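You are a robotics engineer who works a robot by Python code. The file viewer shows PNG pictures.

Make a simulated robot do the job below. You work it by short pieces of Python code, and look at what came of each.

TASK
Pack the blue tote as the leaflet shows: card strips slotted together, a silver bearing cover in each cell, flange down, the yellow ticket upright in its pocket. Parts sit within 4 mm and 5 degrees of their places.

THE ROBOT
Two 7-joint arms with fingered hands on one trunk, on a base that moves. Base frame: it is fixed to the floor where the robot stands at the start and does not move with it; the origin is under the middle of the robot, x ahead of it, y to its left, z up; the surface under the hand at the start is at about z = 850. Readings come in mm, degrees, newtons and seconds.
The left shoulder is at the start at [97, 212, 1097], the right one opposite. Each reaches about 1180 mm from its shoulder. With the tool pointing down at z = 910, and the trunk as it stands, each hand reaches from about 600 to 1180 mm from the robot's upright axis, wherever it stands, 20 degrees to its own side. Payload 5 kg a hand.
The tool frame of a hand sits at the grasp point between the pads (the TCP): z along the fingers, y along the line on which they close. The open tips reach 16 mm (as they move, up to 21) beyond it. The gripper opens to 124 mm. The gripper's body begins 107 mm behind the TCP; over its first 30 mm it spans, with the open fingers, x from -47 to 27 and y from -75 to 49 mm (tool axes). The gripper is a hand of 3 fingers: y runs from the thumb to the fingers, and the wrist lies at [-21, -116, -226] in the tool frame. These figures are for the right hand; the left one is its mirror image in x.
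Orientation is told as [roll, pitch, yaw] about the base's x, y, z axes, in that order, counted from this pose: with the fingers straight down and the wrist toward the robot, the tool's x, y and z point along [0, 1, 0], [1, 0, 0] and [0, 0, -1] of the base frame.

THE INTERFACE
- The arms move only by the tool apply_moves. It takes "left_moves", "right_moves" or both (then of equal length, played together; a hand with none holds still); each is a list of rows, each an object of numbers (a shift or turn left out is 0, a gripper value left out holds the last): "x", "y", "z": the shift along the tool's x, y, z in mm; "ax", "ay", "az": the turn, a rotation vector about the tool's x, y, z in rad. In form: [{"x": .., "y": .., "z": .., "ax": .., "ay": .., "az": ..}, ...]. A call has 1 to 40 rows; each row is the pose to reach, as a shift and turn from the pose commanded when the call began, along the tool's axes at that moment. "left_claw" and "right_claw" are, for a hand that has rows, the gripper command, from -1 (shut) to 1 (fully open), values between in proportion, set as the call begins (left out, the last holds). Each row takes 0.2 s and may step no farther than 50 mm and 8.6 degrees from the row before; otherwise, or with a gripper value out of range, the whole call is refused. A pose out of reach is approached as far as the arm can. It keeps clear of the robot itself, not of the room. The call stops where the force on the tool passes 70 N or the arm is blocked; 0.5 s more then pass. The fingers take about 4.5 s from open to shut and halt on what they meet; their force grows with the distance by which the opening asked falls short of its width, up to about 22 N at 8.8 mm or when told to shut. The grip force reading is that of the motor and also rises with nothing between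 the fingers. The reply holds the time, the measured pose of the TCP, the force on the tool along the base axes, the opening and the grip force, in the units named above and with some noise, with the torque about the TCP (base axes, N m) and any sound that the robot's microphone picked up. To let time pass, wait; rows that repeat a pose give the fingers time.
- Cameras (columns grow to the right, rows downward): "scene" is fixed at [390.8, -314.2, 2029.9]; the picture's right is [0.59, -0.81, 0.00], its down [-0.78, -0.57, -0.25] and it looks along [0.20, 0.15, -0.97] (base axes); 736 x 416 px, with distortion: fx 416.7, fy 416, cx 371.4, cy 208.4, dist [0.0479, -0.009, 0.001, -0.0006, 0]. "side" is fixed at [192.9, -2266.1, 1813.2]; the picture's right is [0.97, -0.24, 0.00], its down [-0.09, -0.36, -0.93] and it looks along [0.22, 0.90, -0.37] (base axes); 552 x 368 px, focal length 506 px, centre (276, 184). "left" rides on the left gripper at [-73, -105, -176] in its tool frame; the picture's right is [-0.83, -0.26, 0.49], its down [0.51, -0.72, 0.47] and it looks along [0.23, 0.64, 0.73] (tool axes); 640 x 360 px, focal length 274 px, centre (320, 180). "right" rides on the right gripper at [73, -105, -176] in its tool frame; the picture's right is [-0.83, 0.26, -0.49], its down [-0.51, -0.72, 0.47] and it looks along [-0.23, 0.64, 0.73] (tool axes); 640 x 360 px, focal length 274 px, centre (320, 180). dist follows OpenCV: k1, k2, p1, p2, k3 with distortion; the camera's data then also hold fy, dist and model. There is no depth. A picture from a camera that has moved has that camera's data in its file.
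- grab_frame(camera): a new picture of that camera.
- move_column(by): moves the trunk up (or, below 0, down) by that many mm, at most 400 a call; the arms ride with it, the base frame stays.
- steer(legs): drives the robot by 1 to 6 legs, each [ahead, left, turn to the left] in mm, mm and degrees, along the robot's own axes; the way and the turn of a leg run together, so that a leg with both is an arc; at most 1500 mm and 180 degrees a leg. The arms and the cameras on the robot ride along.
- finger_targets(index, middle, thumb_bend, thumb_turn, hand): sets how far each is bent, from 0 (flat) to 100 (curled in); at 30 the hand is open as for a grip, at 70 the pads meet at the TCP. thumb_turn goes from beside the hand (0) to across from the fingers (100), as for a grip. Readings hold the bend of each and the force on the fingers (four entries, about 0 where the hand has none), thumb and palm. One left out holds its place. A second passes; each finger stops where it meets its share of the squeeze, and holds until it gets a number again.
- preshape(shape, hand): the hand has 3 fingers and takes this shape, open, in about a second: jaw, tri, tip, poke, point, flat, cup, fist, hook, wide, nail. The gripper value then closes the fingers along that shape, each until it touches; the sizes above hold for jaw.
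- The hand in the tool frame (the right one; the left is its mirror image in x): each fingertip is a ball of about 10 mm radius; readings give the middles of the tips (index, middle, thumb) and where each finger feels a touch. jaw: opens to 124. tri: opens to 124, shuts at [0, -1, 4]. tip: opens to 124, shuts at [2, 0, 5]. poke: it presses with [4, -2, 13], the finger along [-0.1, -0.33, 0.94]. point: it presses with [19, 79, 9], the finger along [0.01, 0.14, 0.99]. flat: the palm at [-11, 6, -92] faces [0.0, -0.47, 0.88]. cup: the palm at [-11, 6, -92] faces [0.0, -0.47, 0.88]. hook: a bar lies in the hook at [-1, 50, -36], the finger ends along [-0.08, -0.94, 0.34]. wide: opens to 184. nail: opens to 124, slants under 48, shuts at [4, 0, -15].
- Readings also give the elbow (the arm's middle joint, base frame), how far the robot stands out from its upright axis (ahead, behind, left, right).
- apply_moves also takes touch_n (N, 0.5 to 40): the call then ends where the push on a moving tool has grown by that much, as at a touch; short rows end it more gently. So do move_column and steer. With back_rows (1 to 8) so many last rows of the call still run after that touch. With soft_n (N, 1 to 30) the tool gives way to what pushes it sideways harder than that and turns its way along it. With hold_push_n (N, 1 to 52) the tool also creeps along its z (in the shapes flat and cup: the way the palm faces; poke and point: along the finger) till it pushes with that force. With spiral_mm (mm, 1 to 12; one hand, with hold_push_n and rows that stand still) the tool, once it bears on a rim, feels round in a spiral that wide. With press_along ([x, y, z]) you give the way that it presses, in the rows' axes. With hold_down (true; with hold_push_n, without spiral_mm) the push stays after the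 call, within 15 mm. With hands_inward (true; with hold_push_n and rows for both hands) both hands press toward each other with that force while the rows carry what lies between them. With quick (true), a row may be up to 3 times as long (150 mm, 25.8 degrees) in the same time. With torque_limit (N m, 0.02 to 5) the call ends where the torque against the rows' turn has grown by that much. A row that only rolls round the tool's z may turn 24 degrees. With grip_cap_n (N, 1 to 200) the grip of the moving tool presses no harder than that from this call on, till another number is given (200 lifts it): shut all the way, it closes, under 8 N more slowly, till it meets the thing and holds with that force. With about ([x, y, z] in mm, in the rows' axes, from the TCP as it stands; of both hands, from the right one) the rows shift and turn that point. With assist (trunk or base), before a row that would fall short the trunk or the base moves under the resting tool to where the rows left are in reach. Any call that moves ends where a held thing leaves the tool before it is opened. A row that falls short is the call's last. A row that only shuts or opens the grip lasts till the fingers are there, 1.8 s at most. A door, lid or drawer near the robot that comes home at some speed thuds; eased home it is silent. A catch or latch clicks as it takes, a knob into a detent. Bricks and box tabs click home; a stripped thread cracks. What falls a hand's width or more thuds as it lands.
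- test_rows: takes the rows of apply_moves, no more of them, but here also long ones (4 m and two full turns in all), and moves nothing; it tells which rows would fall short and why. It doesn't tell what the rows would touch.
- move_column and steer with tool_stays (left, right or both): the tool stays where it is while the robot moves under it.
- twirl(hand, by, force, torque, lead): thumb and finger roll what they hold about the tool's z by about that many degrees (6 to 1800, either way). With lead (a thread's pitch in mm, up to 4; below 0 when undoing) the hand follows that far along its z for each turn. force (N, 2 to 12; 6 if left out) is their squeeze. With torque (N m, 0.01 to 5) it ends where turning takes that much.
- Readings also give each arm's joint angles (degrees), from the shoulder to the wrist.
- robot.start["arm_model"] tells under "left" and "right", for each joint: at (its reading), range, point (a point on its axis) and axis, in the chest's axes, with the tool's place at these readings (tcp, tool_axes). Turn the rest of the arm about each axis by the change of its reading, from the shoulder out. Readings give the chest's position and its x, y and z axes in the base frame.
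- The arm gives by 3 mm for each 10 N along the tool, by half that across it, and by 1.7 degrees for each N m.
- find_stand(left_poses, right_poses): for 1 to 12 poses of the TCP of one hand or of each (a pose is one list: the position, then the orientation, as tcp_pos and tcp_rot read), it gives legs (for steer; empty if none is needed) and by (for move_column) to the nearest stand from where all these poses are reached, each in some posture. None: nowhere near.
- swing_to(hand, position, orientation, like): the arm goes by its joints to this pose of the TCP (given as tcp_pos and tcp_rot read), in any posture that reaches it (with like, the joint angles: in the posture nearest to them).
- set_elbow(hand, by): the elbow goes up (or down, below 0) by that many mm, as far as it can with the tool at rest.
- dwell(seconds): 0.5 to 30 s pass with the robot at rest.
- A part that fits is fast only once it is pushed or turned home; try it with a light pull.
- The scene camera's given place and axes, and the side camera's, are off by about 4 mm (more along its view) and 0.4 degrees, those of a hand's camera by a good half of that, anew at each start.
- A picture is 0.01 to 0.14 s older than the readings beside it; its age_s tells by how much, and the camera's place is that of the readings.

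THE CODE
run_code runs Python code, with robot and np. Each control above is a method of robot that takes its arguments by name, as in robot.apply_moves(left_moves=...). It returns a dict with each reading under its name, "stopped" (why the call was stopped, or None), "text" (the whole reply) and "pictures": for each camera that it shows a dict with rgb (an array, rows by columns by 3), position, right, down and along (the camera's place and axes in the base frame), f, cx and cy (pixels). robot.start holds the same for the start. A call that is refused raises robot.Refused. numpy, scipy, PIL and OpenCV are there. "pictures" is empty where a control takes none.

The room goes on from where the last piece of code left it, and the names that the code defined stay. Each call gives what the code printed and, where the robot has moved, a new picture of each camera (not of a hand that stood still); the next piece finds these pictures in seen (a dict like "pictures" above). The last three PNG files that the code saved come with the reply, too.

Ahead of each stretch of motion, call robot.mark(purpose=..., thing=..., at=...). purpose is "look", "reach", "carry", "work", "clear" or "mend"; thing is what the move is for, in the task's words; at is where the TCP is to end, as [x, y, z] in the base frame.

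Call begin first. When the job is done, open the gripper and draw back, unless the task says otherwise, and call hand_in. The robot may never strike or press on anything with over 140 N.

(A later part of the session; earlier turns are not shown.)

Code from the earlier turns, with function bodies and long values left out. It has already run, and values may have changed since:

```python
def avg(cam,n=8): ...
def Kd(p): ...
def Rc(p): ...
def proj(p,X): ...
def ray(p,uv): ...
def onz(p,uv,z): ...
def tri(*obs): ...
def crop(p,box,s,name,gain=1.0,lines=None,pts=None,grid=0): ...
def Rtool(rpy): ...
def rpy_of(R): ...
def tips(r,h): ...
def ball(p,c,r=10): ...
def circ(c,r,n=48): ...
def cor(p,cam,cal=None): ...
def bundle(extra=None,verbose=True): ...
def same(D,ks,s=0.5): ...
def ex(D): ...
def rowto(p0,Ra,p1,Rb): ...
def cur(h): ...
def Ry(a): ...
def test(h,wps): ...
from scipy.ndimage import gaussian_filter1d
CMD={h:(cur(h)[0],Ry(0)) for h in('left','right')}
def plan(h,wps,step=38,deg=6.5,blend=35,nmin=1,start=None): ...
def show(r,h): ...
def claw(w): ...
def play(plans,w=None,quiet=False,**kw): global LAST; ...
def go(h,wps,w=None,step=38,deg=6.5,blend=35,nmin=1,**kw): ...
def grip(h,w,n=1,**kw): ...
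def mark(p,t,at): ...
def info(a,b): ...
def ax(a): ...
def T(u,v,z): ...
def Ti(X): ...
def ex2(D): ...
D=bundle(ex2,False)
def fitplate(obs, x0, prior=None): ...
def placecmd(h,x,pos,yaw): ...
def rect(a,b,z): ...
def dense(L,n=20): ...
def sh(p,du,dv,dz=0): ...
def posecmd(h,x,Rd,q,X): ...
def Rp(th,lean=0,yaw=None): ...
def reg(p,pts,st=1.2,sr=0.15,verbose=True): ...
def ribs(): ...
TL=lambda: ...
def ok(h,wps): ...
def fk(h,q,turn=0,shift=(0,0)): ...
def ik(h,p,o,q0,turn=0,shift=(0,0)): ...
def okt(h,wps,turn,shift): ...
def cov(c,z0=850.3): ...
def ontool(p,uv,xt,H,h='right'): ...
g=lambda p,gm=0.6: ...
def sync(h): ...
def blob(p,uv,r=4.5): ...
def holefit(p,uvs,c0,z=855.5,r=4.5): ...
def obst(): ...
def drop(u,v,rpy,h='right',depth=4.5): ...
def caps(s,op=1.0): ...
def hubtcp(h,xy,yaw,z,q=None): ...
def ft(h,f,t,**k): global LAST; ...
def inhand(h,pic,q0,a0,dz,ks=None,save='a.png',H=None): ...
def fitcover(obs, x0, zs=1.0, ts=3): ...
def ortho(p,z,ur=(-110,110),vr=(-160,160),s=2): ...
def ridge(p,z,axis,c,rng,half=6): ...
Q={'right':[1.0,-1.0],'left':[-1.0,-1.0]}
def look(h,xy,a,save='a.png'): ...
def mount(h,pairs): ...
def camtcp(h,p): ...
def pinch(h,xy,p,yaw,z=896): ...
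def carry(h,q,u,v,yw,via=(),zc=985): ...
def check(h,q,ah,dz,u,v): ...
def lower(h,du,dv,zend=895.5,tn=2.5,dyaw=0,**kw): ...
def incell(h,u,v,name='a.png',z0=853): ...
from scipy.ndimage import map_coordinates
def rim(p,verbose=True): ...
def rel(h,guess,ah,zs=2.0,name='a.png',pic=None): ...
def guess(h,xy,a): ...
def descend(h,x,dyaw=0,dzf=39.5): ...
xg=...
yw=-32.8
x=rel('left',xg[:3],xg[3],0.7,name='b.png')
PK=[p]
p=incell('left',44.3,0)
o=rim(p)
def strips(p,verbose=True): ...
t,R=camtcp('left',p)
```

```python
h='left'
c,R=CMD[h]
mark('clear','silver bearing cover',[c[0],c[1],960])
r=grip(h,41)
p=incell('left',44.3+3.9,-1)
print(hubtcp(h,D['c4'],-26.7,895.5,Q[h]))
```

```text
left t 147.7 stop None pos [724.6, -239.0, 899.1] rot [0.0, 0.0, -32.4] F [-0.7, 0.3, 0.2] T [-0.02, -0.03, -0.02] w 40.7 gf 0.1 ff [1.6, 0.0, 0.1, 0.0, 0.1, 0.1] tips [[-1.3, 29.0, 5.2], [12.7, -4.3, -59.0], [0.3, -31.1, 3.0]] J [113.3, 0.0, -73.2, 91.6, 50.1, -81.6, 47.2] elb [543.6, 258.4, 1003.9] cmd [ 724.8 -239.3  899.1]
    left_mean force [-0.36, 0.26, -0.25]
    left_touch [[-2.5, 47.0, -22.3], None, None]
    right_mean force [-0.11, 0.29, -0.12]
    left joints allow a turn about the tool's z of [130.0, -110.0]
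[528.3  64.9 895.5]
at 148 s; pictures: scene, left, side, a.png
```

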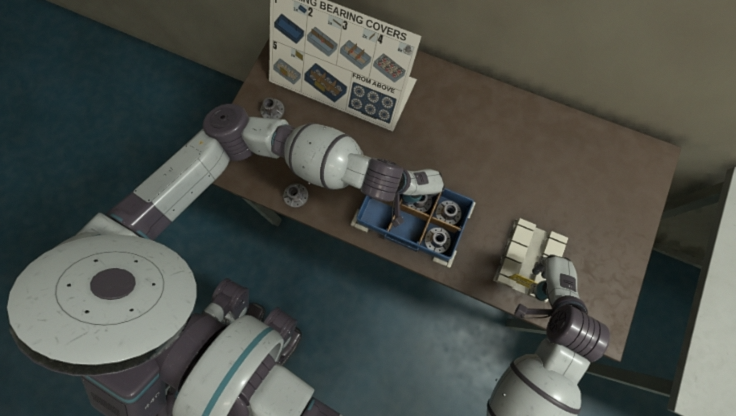

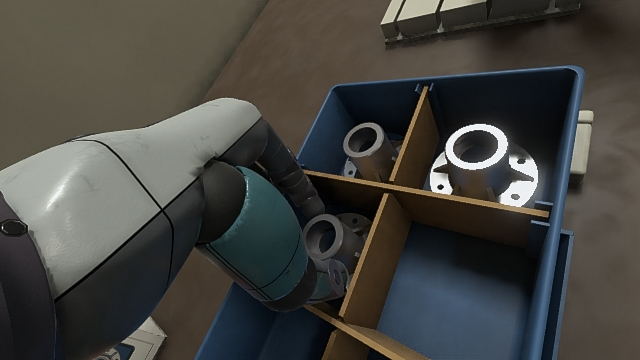

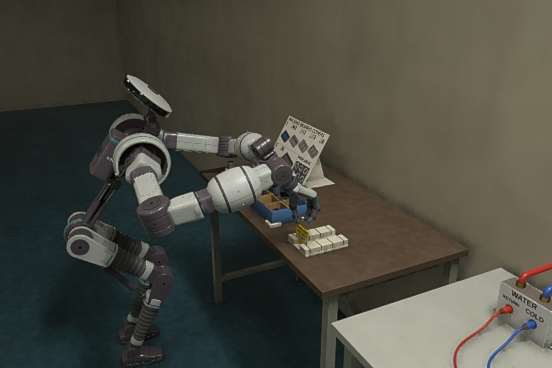

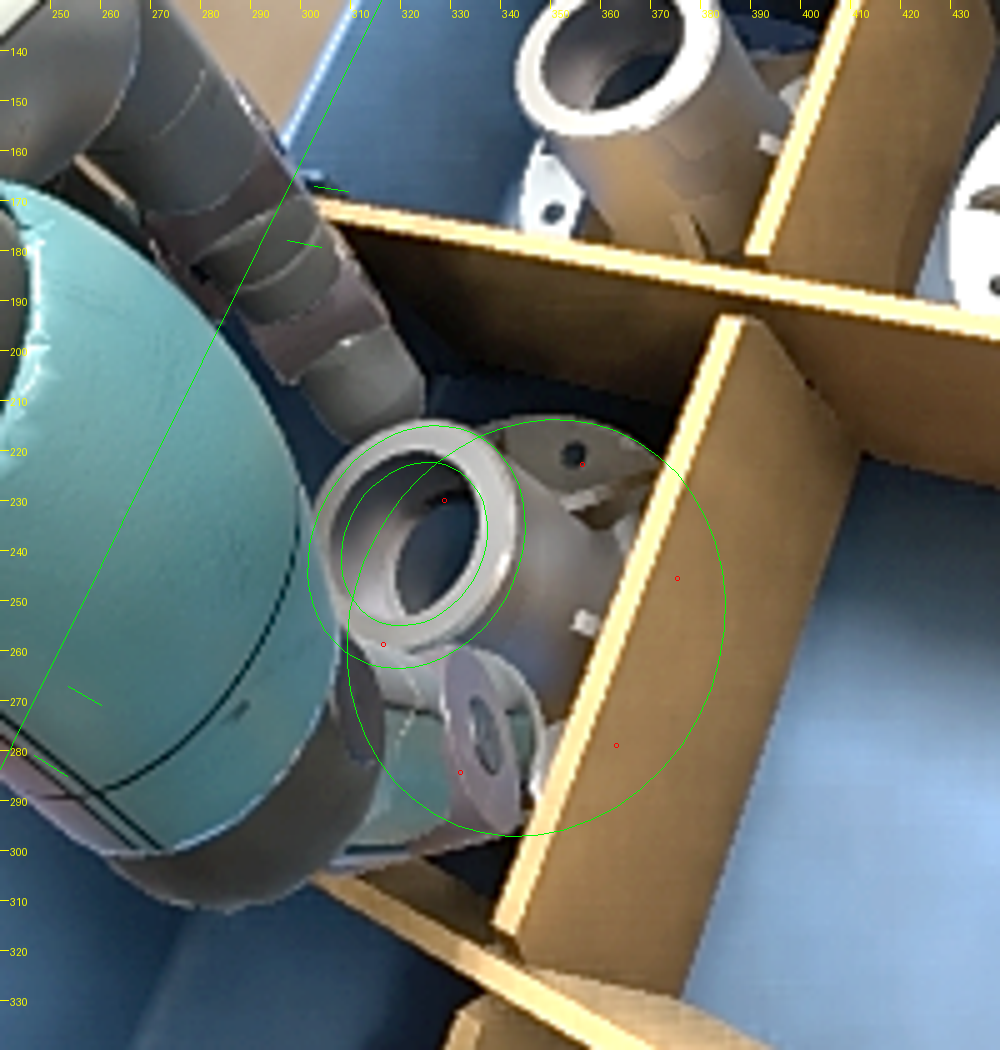

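```python
def rise(h,z=945,dy=-0.5):
    c,R=CMD[h];mark('clear','silver bearing cover',[c[0],c[1],z]);e=R[:,1]*dy
    return go(h,[(c+e+[0,0,8],R,2),(np.r_[c[:2],z]+e,R)],step=16,quiet=True)
def reach(h,k,yp):
    c,R=CMD[h];tg=hubtcp(h,D[k],yp,895.5,Q[h]);mark('reach','silver bearing cover',tg)
    return go(h,[((c[0],c[1],975),R,(28,50)),(tg+[0,0,75],yp,(60,30)),(tg+[0,0,30],yp)],w=50)
r=rise(h);print(r['stopped'],r['left_finger forces'],r['left_wrist_force'])
p=cor(avg(h),h);PK.append(p);crop(g(p,.8),(260,100,640,360),3.5,'c.png',1.6,grid=20)
r=reach(h,'c4',-26.7)
x=rel(h,*guess(h,D['c4'],49.1))
```

```text
None [0.1, 0.0, 0.1, 0.0, 0.1, 0.0] [-0.4, 0.9, -0.2]
left t 152.5 stop None pos [529.3, 66.9, 925.9] rot [0.0, 0.2, -26.9] F [-0.1, 0.8, -0.9] T [0.02, 0.01, 0.04] w 49.0 gf 0.1 ff [0.0, 0.0, 0.1, 0.0, 0.1, 0.0] tips [[0.2, 34.2, 5.4], [13.6, -4.0, -56.9], [0.3, -36.5, 3.0]] J [106.0, 37.4, -60.7, 140.4, 59.4, -95.1, 58.1] elb [425.1, 544.4, 977.0] cmd [528.3  64.9 925.5]
    left joints allow a turn about the tool's z of [240.0, -100.0]
in tool [-5.1 -1.3 68.1 16. ] res px [-0.  -0.1 -0.  -0.1  0.1  0.2]
at 152 s; pictures: scene, left, side, c.png, a.png
```

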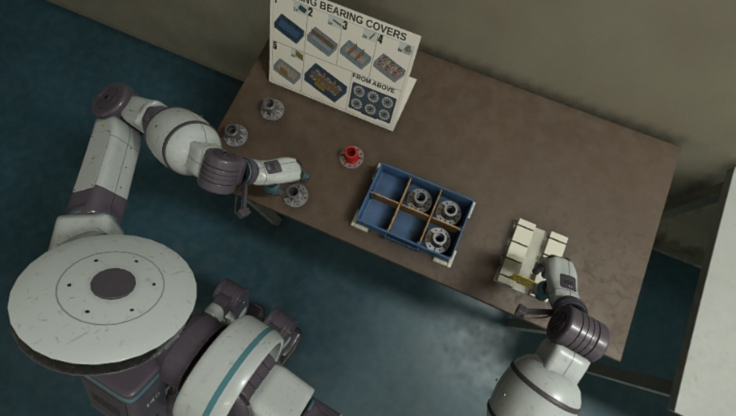

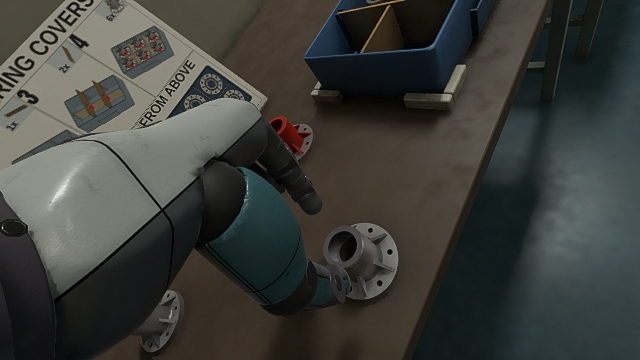

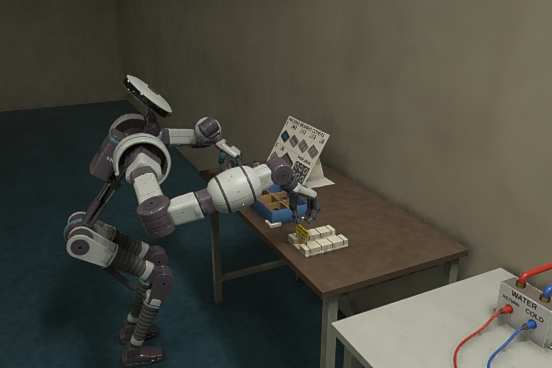

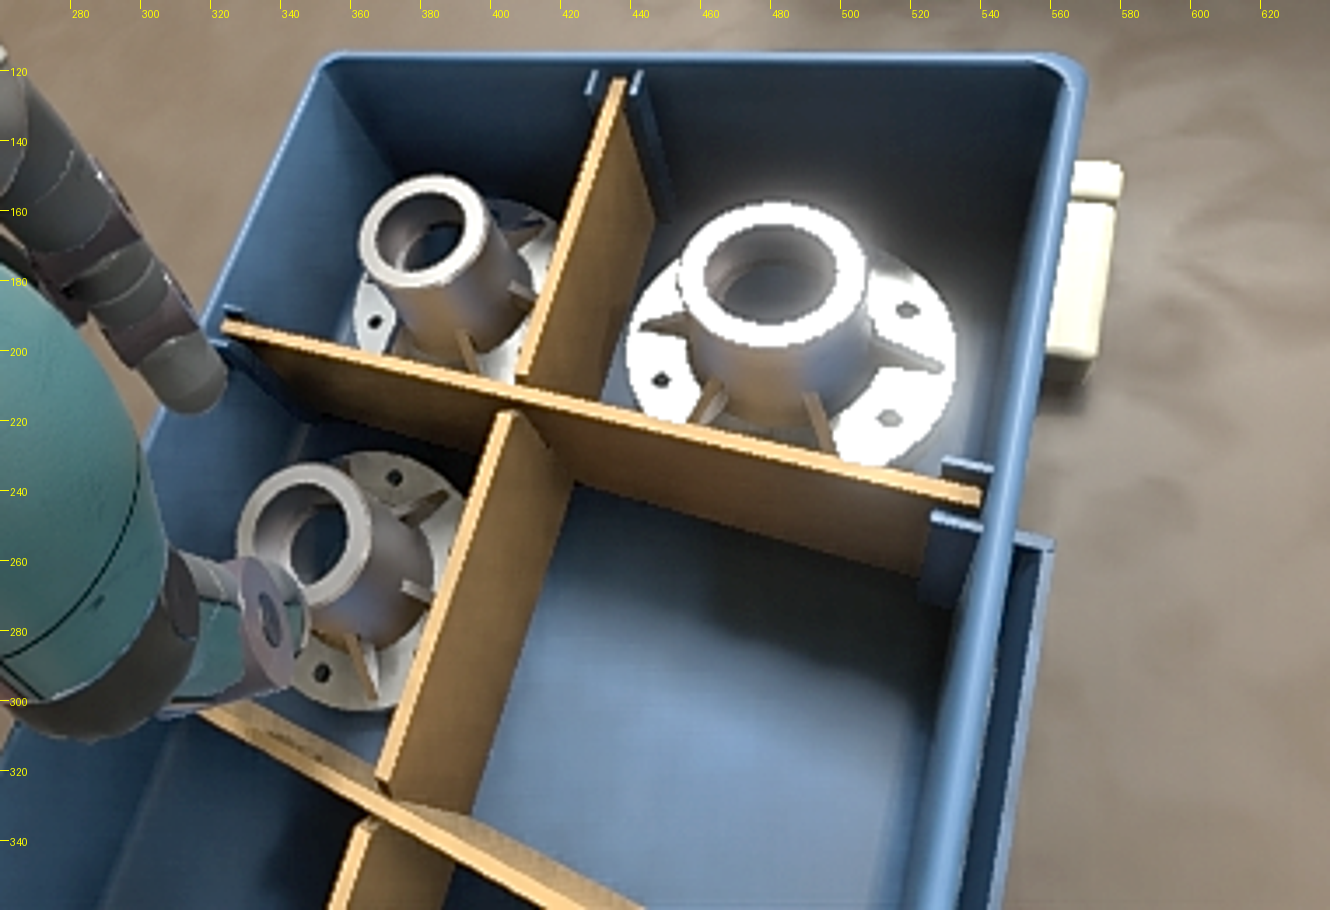

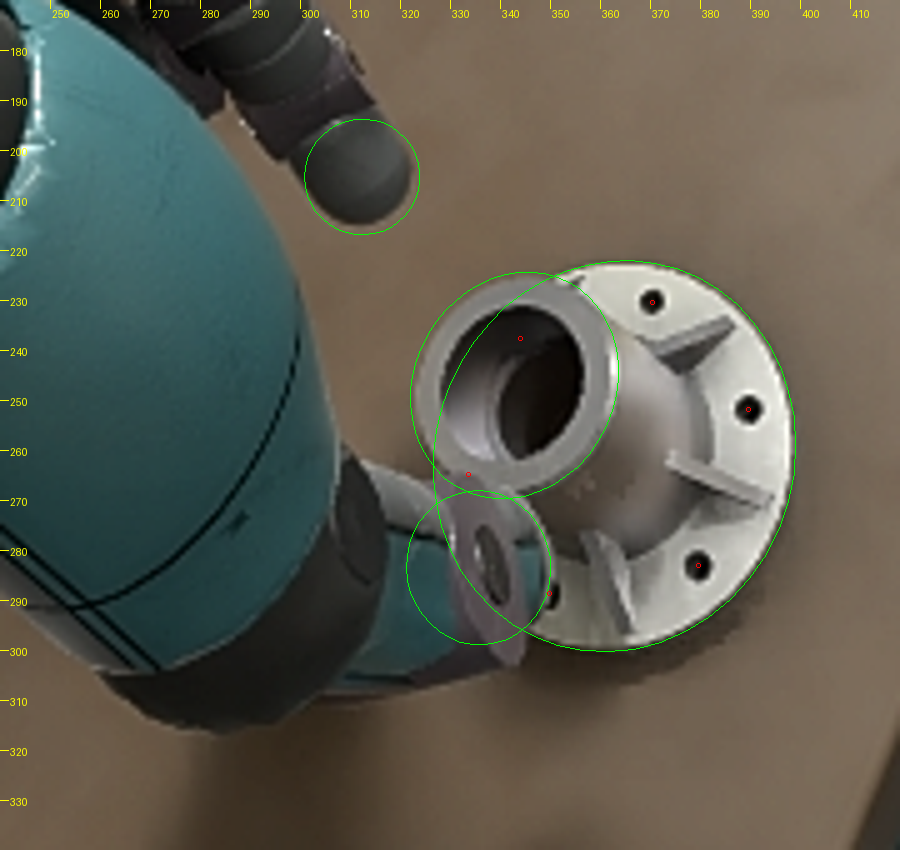

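```python
x=descend(h,x)
assert abs(x[0]-Q[h][0])<1.3 and abs(x[1]-Q[h][1])<2.5
r=grip(h,0,n=2)
xg=rel(h,x[:3],x[3],0.5)
```

```text
move [ -1.7  -3.8 -28.6]
in tool [-1.4 -2.2 39.4 16.1] res px [-0. -0.  0.  0. -0.  0.]
left t 155.6 stop None pos [527.0, 64.0, 897.1] rot [0.0, 0.2, -26.9] F [0.7, 0.2, 0.5] T [0.01, -0.02, 0.0] w 32.4 gf 5.4 ff [4.5, 0.1, 0.1, 0.0, 4.4, 0.0] tips [[-1.5, 23.9, 5.7], [13.3, -3.6, -65.3], [0.3, -30.5, 3.6]] J [103.9, 37.8, -63.4, 140.8, 55.4, -93.4, 58.4] elb [416.4, 546.4, 963.6] cmd [526.5  61.1 896.9]
    left_mean force [-0.07, 0.04, 0.03]
    left_touch [[-3.2, 15.3, 5.5], None, [-0.3, -21.1, 3.1]]
    right_mean force [0.03, -0.05, 0.23]
    left joints allow a turn about the tool's z of [240.0, -100.0]
in tool [-2.1 -2.2 39.5 14.6] res px [-0.1  0.1  0.1 -0.1 -0.   0. ]
at 156 s; pictures: scene, left, side, a.png
```

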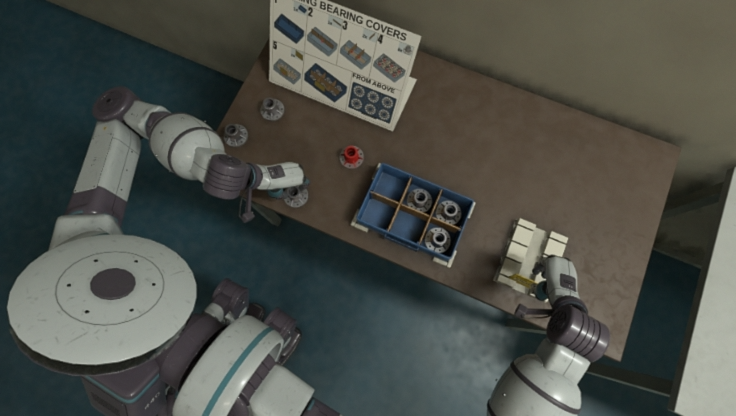

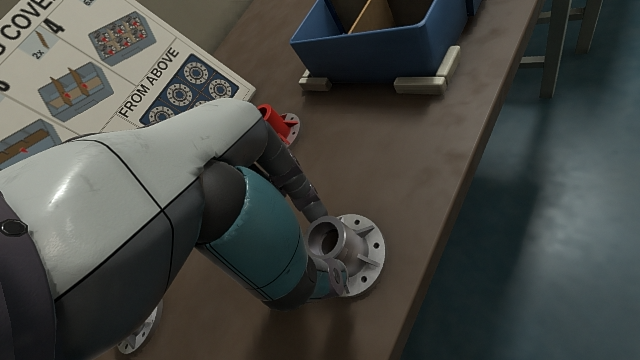

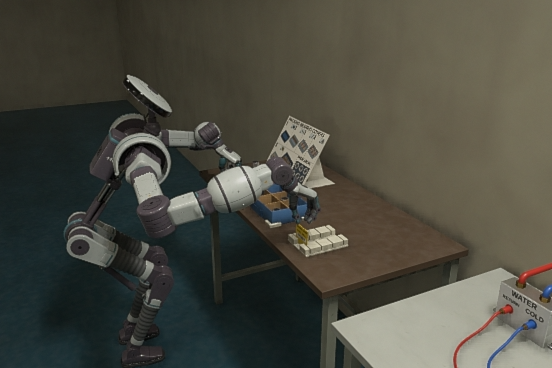

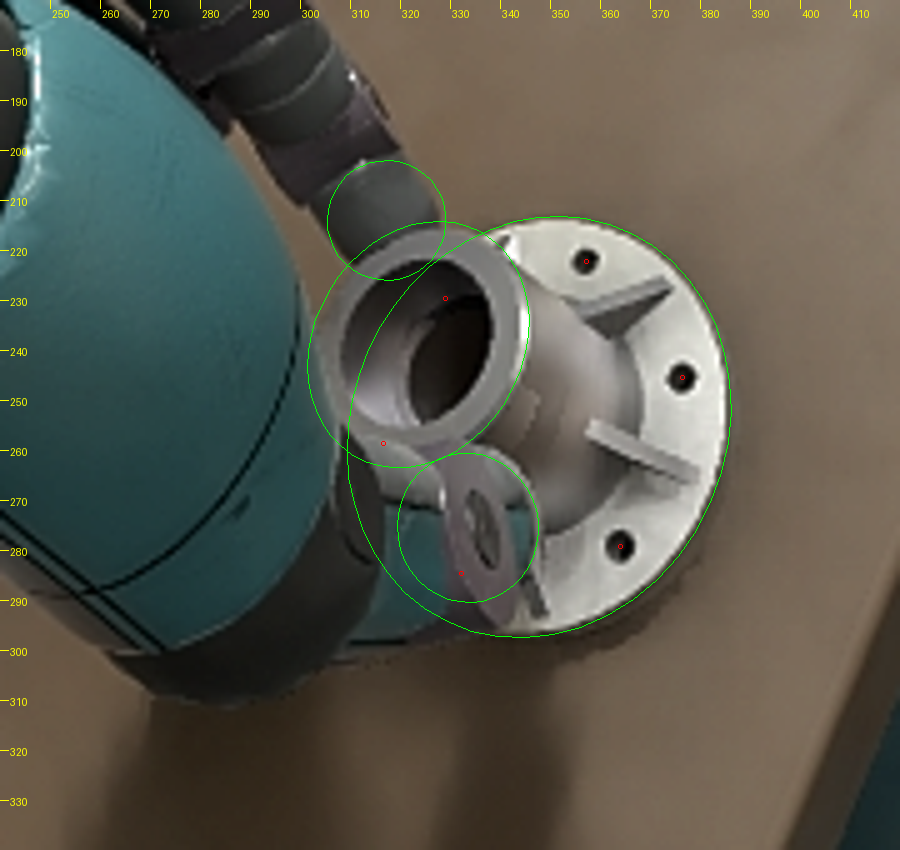

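```python
yw=-32.6
r=carry('left',xg[:2],-44.3+1.5,1.5,yw)
x=rel('left',xg[:3],xg[3],0.7,name='b.png')
p=check('left',x[:2],x[3],x[2],-44.3,0);o=rim(p);s=strips(p);PK.append(p)
```

```text
left t 159.4 stop None pos [640.8, -257.3, 966.4] rot [0.0, 0.0, -32.7] F [-0.7, -1.0, -1.2] T [0.0, 0.0, 0.02] w 32.4 gf 5.7 ff [4.3, 0.1, 0.1, 0.0, 4.3, 0.1] tips [[-1.5, 23.9, 5.7], [13.3, -3.1, -69.9], [0.3, -30.5, 3.6]] J [120.4, -1.3, -73.5, 100.4, 55.6, -87.9, 57.3] elb [550.0, 245.7, 1062.0] cmd [ 639.5 -258.1  965.8]
    left_touch [[-2.7, 15.9, 5.1], None, [0.1, -21.0, 3.6]]
    left joints allow a turn about the tool's z of [160.0, -110.0]
in tool [-1.9 -2.5 39.7 14.5] res px [-0.   0.1  0.1 -0.1 -0.  -0. ]
holes [ 639.  -257.1] 41.7 res [-0.   0.1 -0.  -0.1  0.  -0. ]
flange at [-41.1  -0.2 926.7] err [ 3.2 -0.2] angle err -0.6323866012187764
right n 31 range -75.0 75.0 outward offset 1.2 slope deg 0.3
long 19 offset 2.9 [3.1 3.2 3.  3.  3.1 2.9 2.9 2.9 2.9 2.9 2.9 2.8 2.4 2.8 2.8 2.5 2.9 2.9 2.8]
sR 16 offset -1.7 [-1.6 -1.6 -1.5 -1.8 -1.7 -1.7 -1.  -1.5 -1.5 -1.7 -1.8 -1.7 -1.6 -1.7 -1.7 -1.7]
sL 10 offset -1.0 [-1.  -1.2 -1.  -0.9 -1.1 -1.  -0.9 -1.1 -1.  -1.2]
at 159 s; pictures: scene, left, side, b.png, a.png
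```

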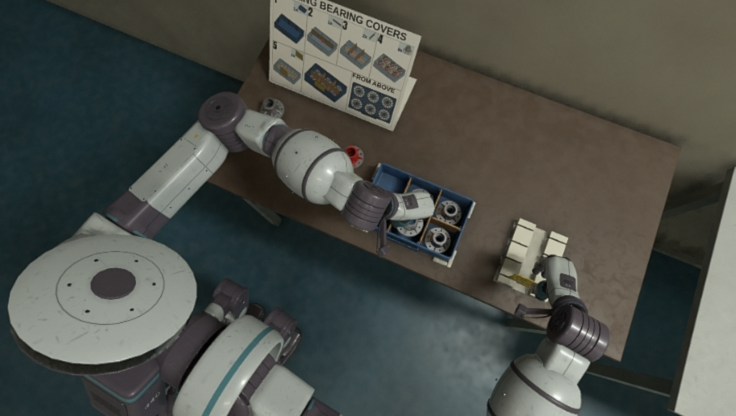

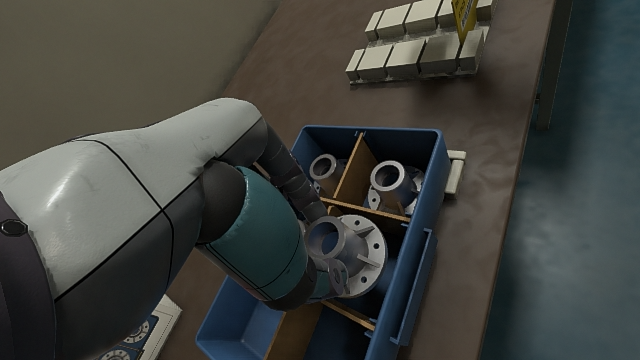

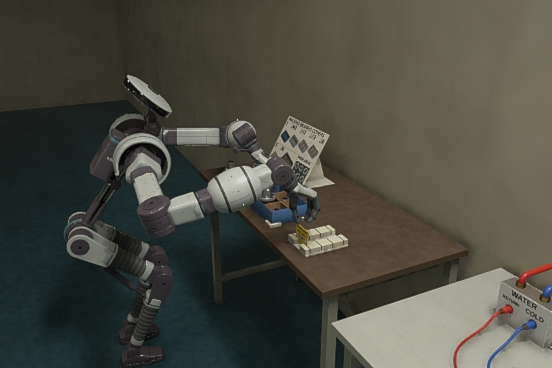

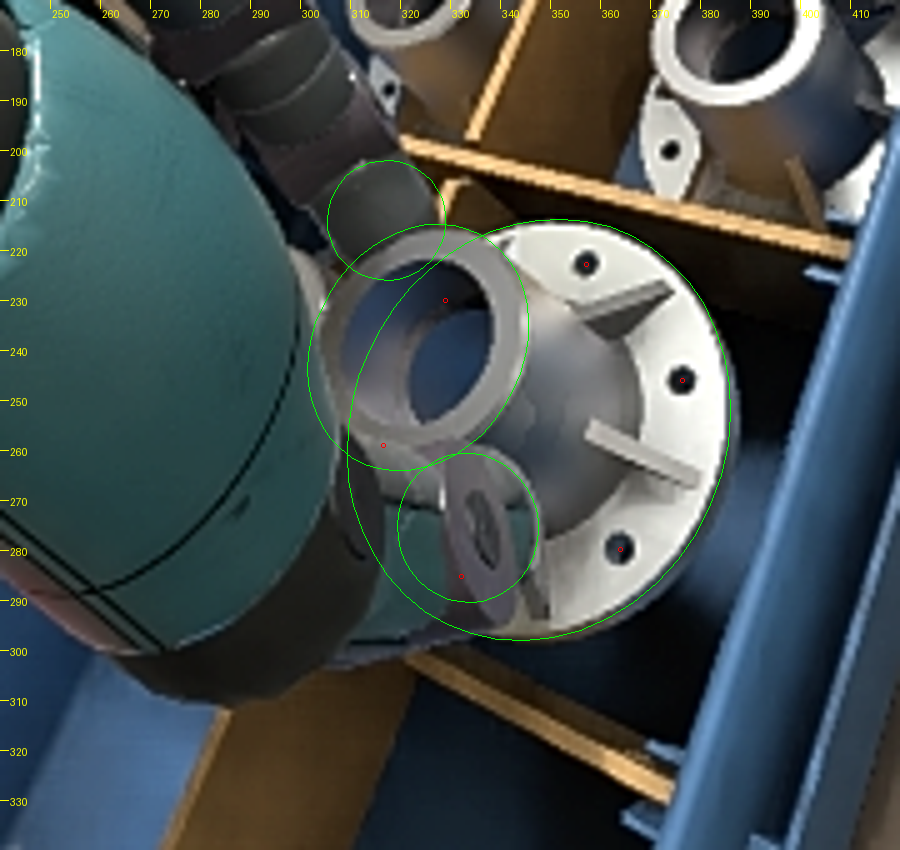

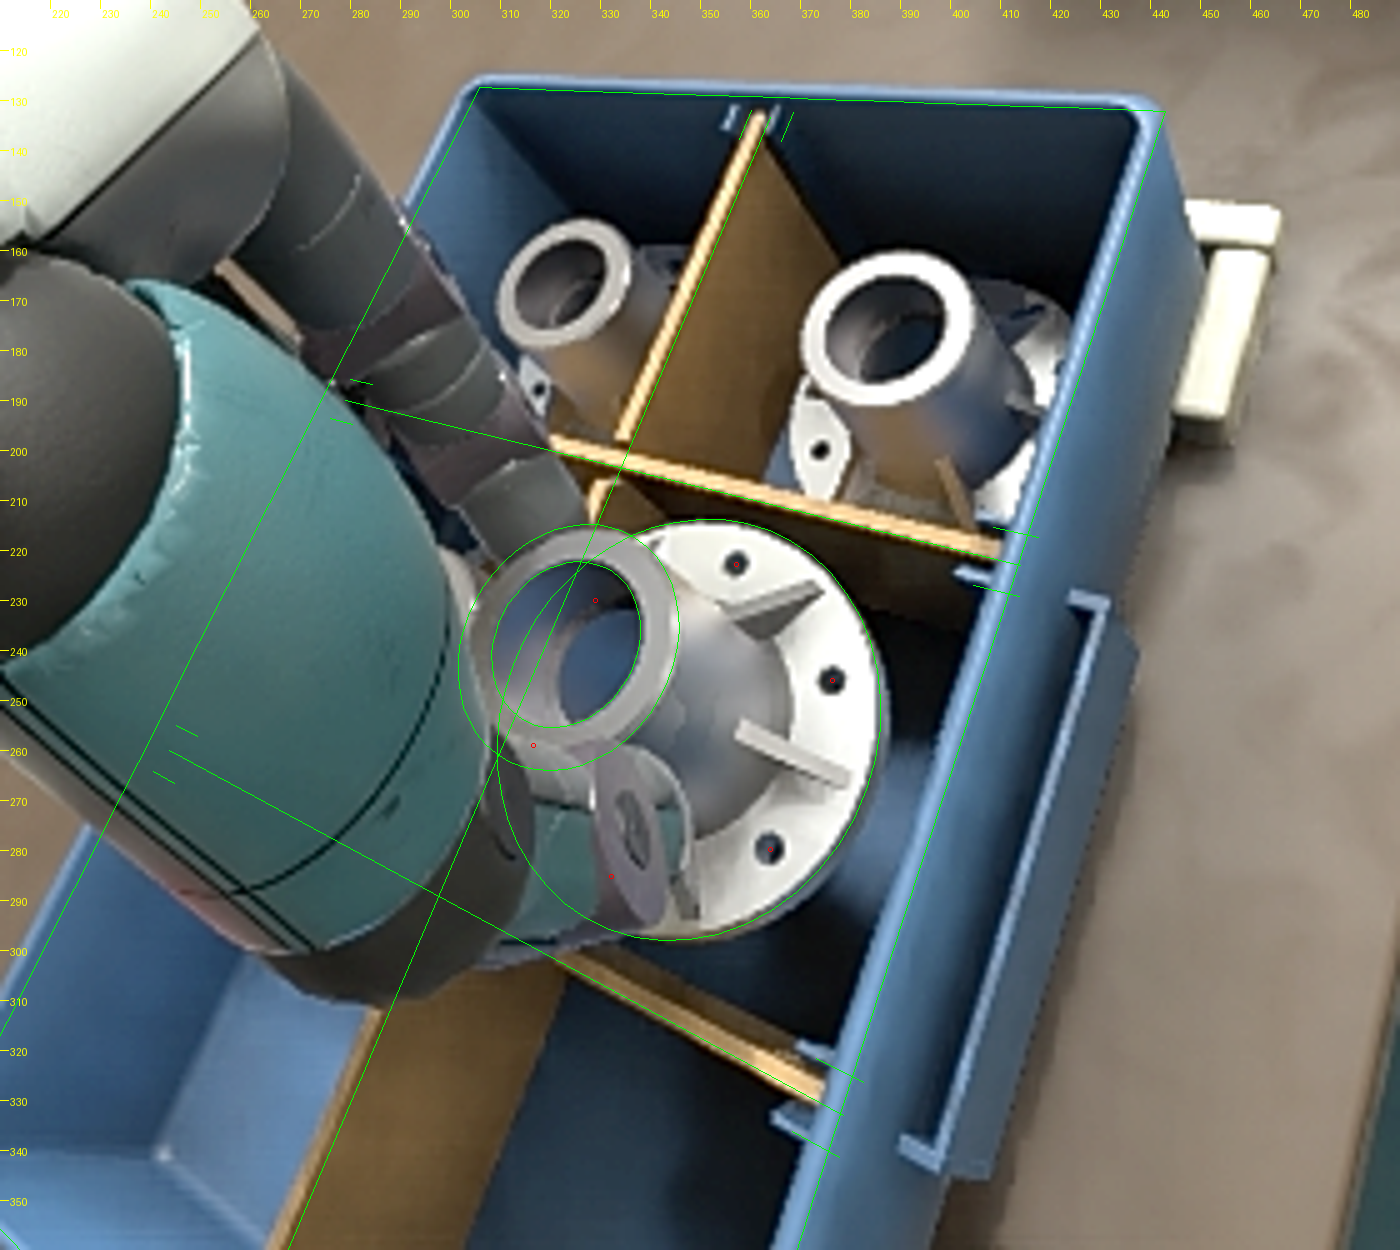

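```python
r=lower('left',1.1,-1.0,zend=896.5,dyaw=0.3)
p=incell('left',-44.3+3.9,-0.8);o=rim(p);s=strips(p);PK.append(p)
t,R=camtcp('left',p);print(Ti(t+R@x[:3]))
```

```text
left t 163.2 stop stopped in row 16 (left hand): the force on the tool changed by as much as was asked; the commanded pose now lies on the row's line, as far along as the tool got pos [641.1, -257.5, 901.3] rot [0.0, -0.1, -32.7] F [0.5, -0.6, 0.1] T [-0.04, -0.02, 0.02] w 32.2 gf 5.7 ff [4.5, 0.0, 0.0, 0.0, 4.5, 0.0] tips [[-1.5, 23.9, 5.7], [13.3, -3.1, -69.9], [0.3, -30.5, 3.6]] J [116.1, -0.3, -77.5, 101.5, 50.8, -84.8, 58.5] elb [548.3, 254.2, 1022.1] cmd [ 641.1 -257.5  901.3]
    left_touch [[-2.9, 15.8, 5.1], None, [1.3, -20.7, 3.4]]
    left joints allow a turn about the tool's z of [170.0, -110.0]
    stopped in row 16 (left hand) the force on the tool changed by as much as was asked; the commanded pose now lies on the row's line, as far along as the tool got
right n 31 range -75.0 75.0 outward offset 1.1 slope deg 0.26
long 19 offset 3.8 [3.6 3.4 3.8 3.5 3.9 3.6 3.8 3.5 3.5 3.8 3.5 3.5 3.8 3.7 3.8 3.8 3.9 3.8 3.8]
sR 18 offset -1.6 [-1.7 -1.6 -1.6 -1.6 -1.6 -2.1 -1.6 -1.7 -1.5 -1.6 -1.6 -1.7 -1.6 -1.4  3.7  1.4 -1.8 -1.9]
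sL 5 offset -0.8 [-0.8 -0.9 -0.8 -0.7 -0. ]
[-40.3  -0.3 861.8]
at 163 s; pictures: scene, left, side, a.png
```

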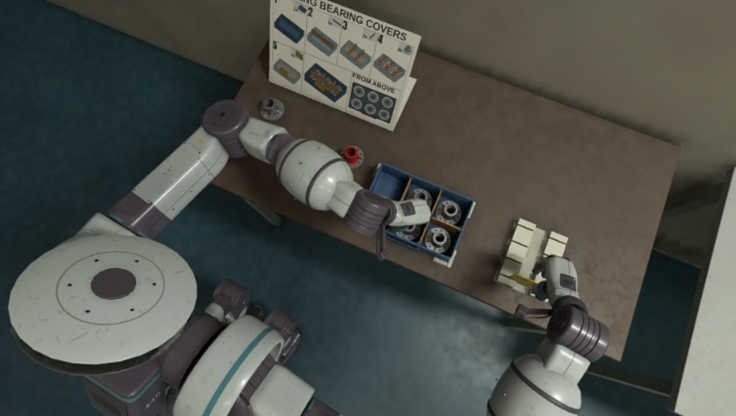

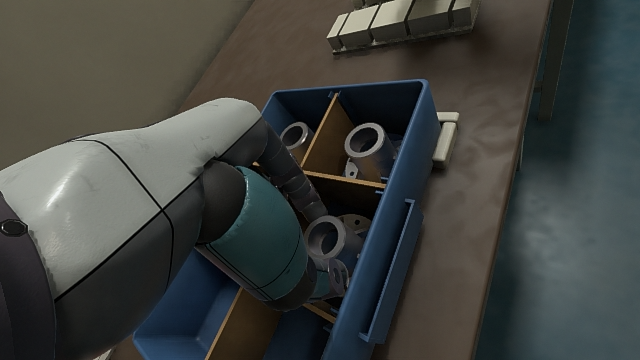

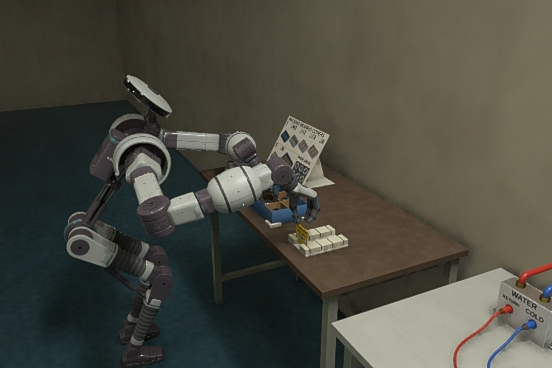

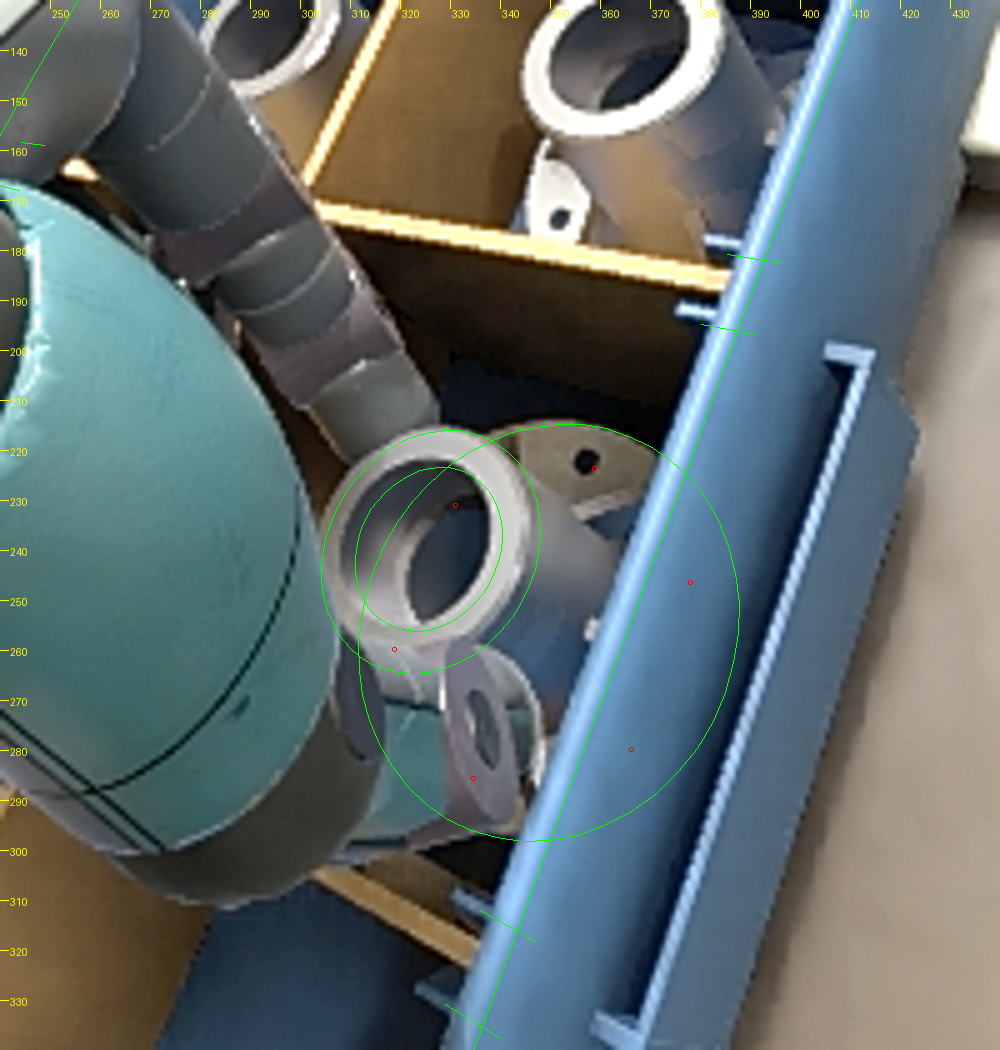

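```python
sc=sh(cor(avg('scene',4),'scene'),-0.4,1.2,0.7)
print(onz(sc,(269,83),851),onz(sc,(393,130),851),D['c2'],D['c1'])
crop(sc,(200,40,360,170),7,'a.png',1.3,grid=10,lines=cov(D['c2'][:2])+cov(D['c1'][:2]))
```

```text
[764.8 363.9 851. ] [864.4 -43.7 851. ] [699.3 294.9 895.3] [567.2 329.8 895.3]
at 163 s; pictures: a.png
```

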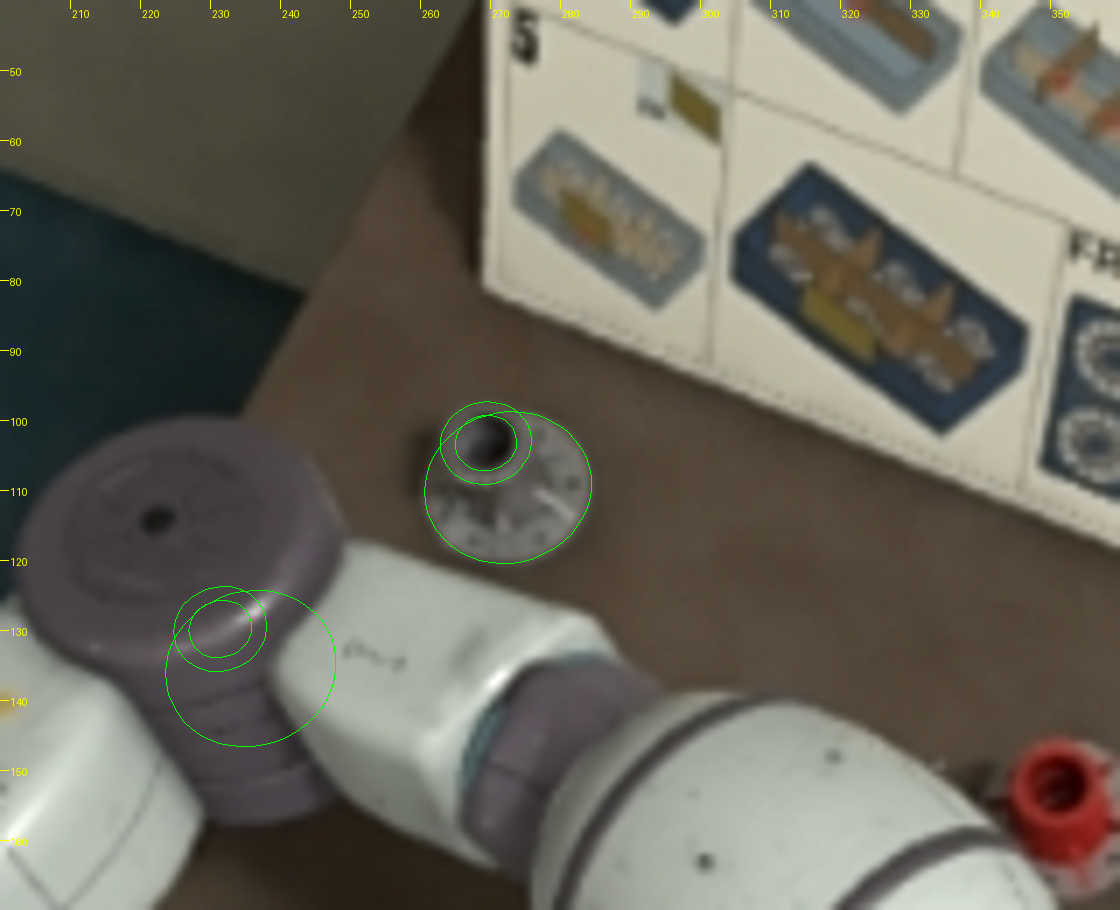

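```python
c,R=CMD[h]
mark('clear','silver bearing cover',[c[0],c[1],945])
r=grip(h,41)
assert np.linalg.norm(r['left_wrist_force'])<5
r=rise(h,dy=0);print(r['stopped'],r['left_finger forces'],r['left_wrist_force'])
p=incell('left',-44.3+3.7,-0.8,'c.png');PK.append(p)
r=reach(h,'c2',-7.5)
x=rel(h,*guess(h,D['c2'],9.4))
```

```text
left t 164.7 stop None pos [641.0, -257.6, 901.6] rot [0.0, -0.1, -32.7] F [-0.8, 0.2, -0.3] T [0.0, 0.0, 0.0] w 39.8 gf 0.0 ff [0.1, 0.1, 0.0, 0.0, 0.2, 0.1] tips [[-1.0, 29.7, 4.7], [13.3, -5.0, -59.8], [0.4, -32.2, 4.1]] J [116.1, -0.3, -77.5, 101.5, 50.9, -84.8, 58.5] elb [548.3, 254.2, 1022.1] cmd [ 641.1 -257.5  901.3]
    left_mean force [-0.03, 0.06, -0.23]
    right_mean force [-0.11, -0.04, 0.18]
    left joints allow a turn about the tool's z of [170.0, -110.0]
None [0.1, 0.0, 0.1, 0.0, 0.1, 0.0] [-0.7, -0.3, -0.5]
left t 170.5 stop None pos [697.8, 293.4, 925.5] rot [0.0, 0.2, -7.4] F [0.1, -0.1, 0.4] T [0.01, 0.04, 0.0] w 47.5 gf 0.2 ff [0.0, 0.0, 0.0, 0.1, 0.0, 0.1] tips [[0.0, 34.8, 5.4], [13.1, -3.4, -56.7], [-0.5, -35.6, 4.1]] J [107.9, 56.9, -60.8, 119.9, 62.2, -80.8, 44.8] elb [309.2, 651.3, 1023.5] cmd [700.9 295.6 925.5]
    left joints allow a turn about the tool's z of [210.0, -130.0]
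in tool [-1.8 -0.2 68.1 16.3] res px [-0.1 -0.1  0.  -0.1  0.   0.1]
at 170 s; pictures: scene, left, side, c.png, a.png
```

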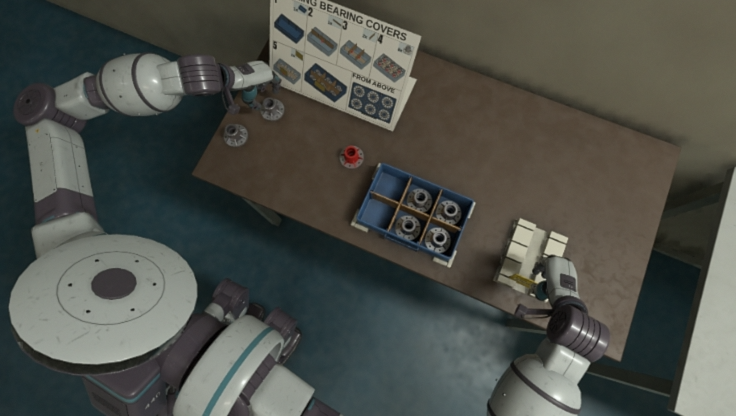

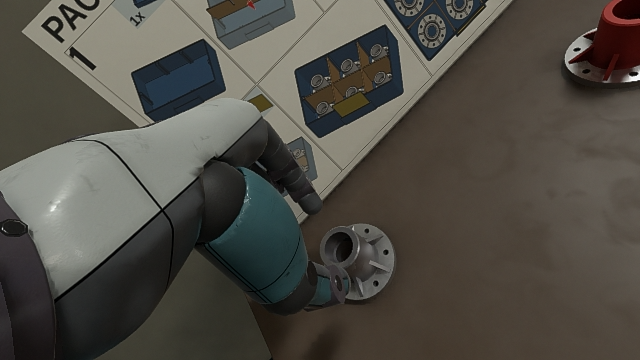

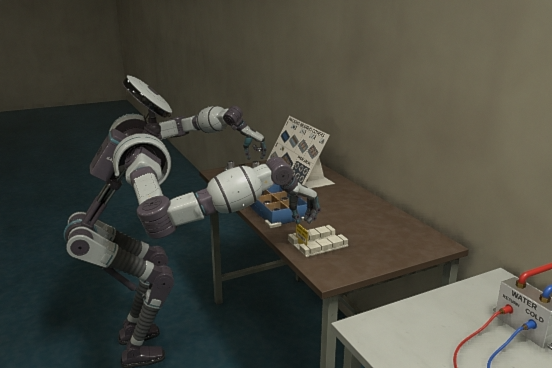

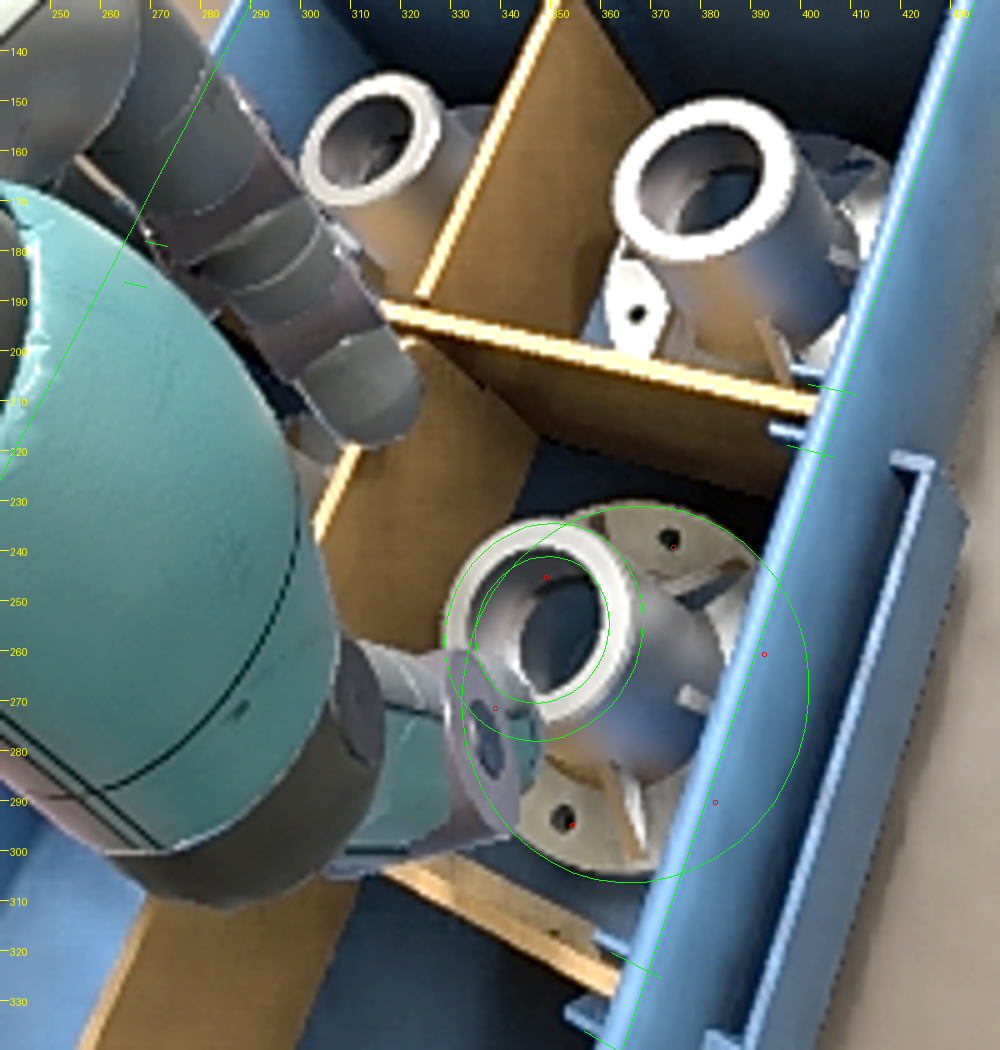

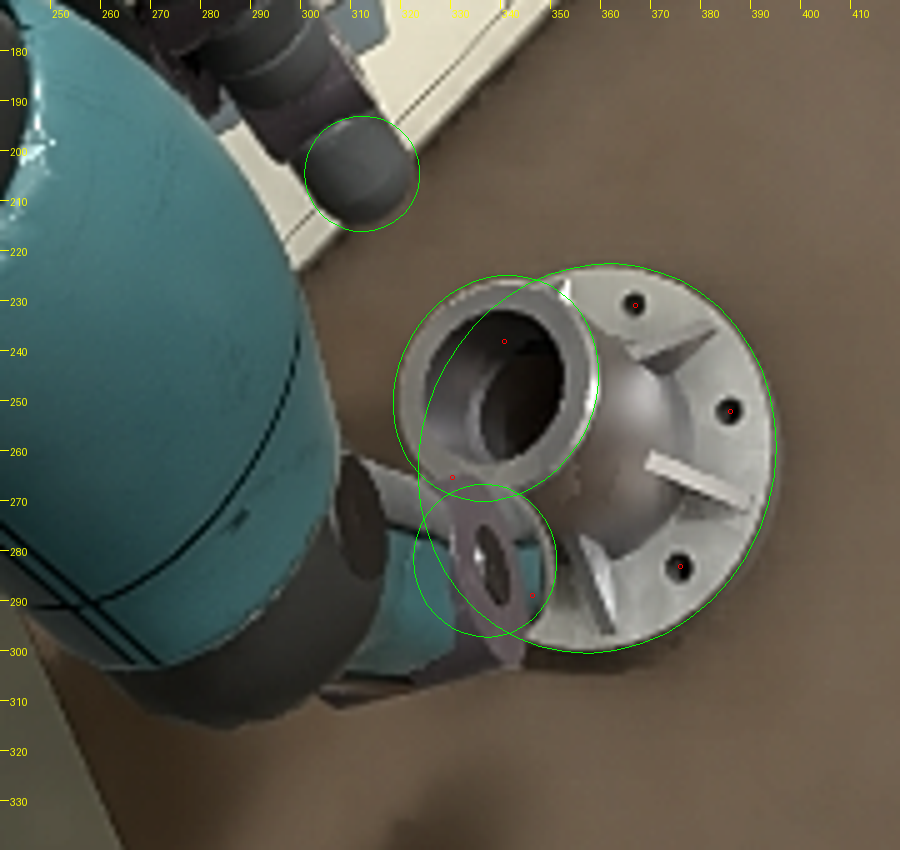

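```python
x=descend(h,x,dyaw=-0.7)
assert abs(x[0]-Q[h][0])<1.3 and abs(x[1]-Q[h][1])<2.5
r=grip(h,0,n=2)
xg=rel(h,x[:3],x[3],0.5)
pl=avg(h);crop(pl,(270,0,530,150),5,'b.png',1.6)
```

```text
move [  1.2  -1.1 -28.6]
in tool [-1.8 -2.3 39.2 17. ] res px [-0.  -0.  -0.  -0.1  0.   0.1]
left t 173.4 stop None pos [699.4, 293.5, 897.9] rot [0.0, 0.2, -7.9] F [0.5, -0.2, 0.2] T [0.0, 0.01, -0.03] w 29.5 gf 5.9 ff [6.0, 0.0, 0.0, 0.1, 5.7, 0.0] tips [[-1.1, 24.8, 4.8], [11.9, -3.7, -65.8], [0.3, -28.2, 4.5]] J [106.1, 57.4, -62.6, 120.0, 60.2, -77.9, 44.9] elb [304.6, 652.8, 1015.7] cmd [702.1 294.5 896.9]
    left_mean force [-0.06, 0.07, 0.0]
    left_touch [[-0.8, 17.3, 6.4], None, [-2.0, -20.5, 4.1]]
    right_mean force [0.1, 0.09, -0.13]
    left joints allow a turn about the tool's z of [210.0, -140.0]
in tool [-2.  -1.8 39.3 17.8] res px [-0.1  0.   0.1 -0.1 -0.   0. ]
at 173 s; pictures: scene, left, side, a.png, b.png
```

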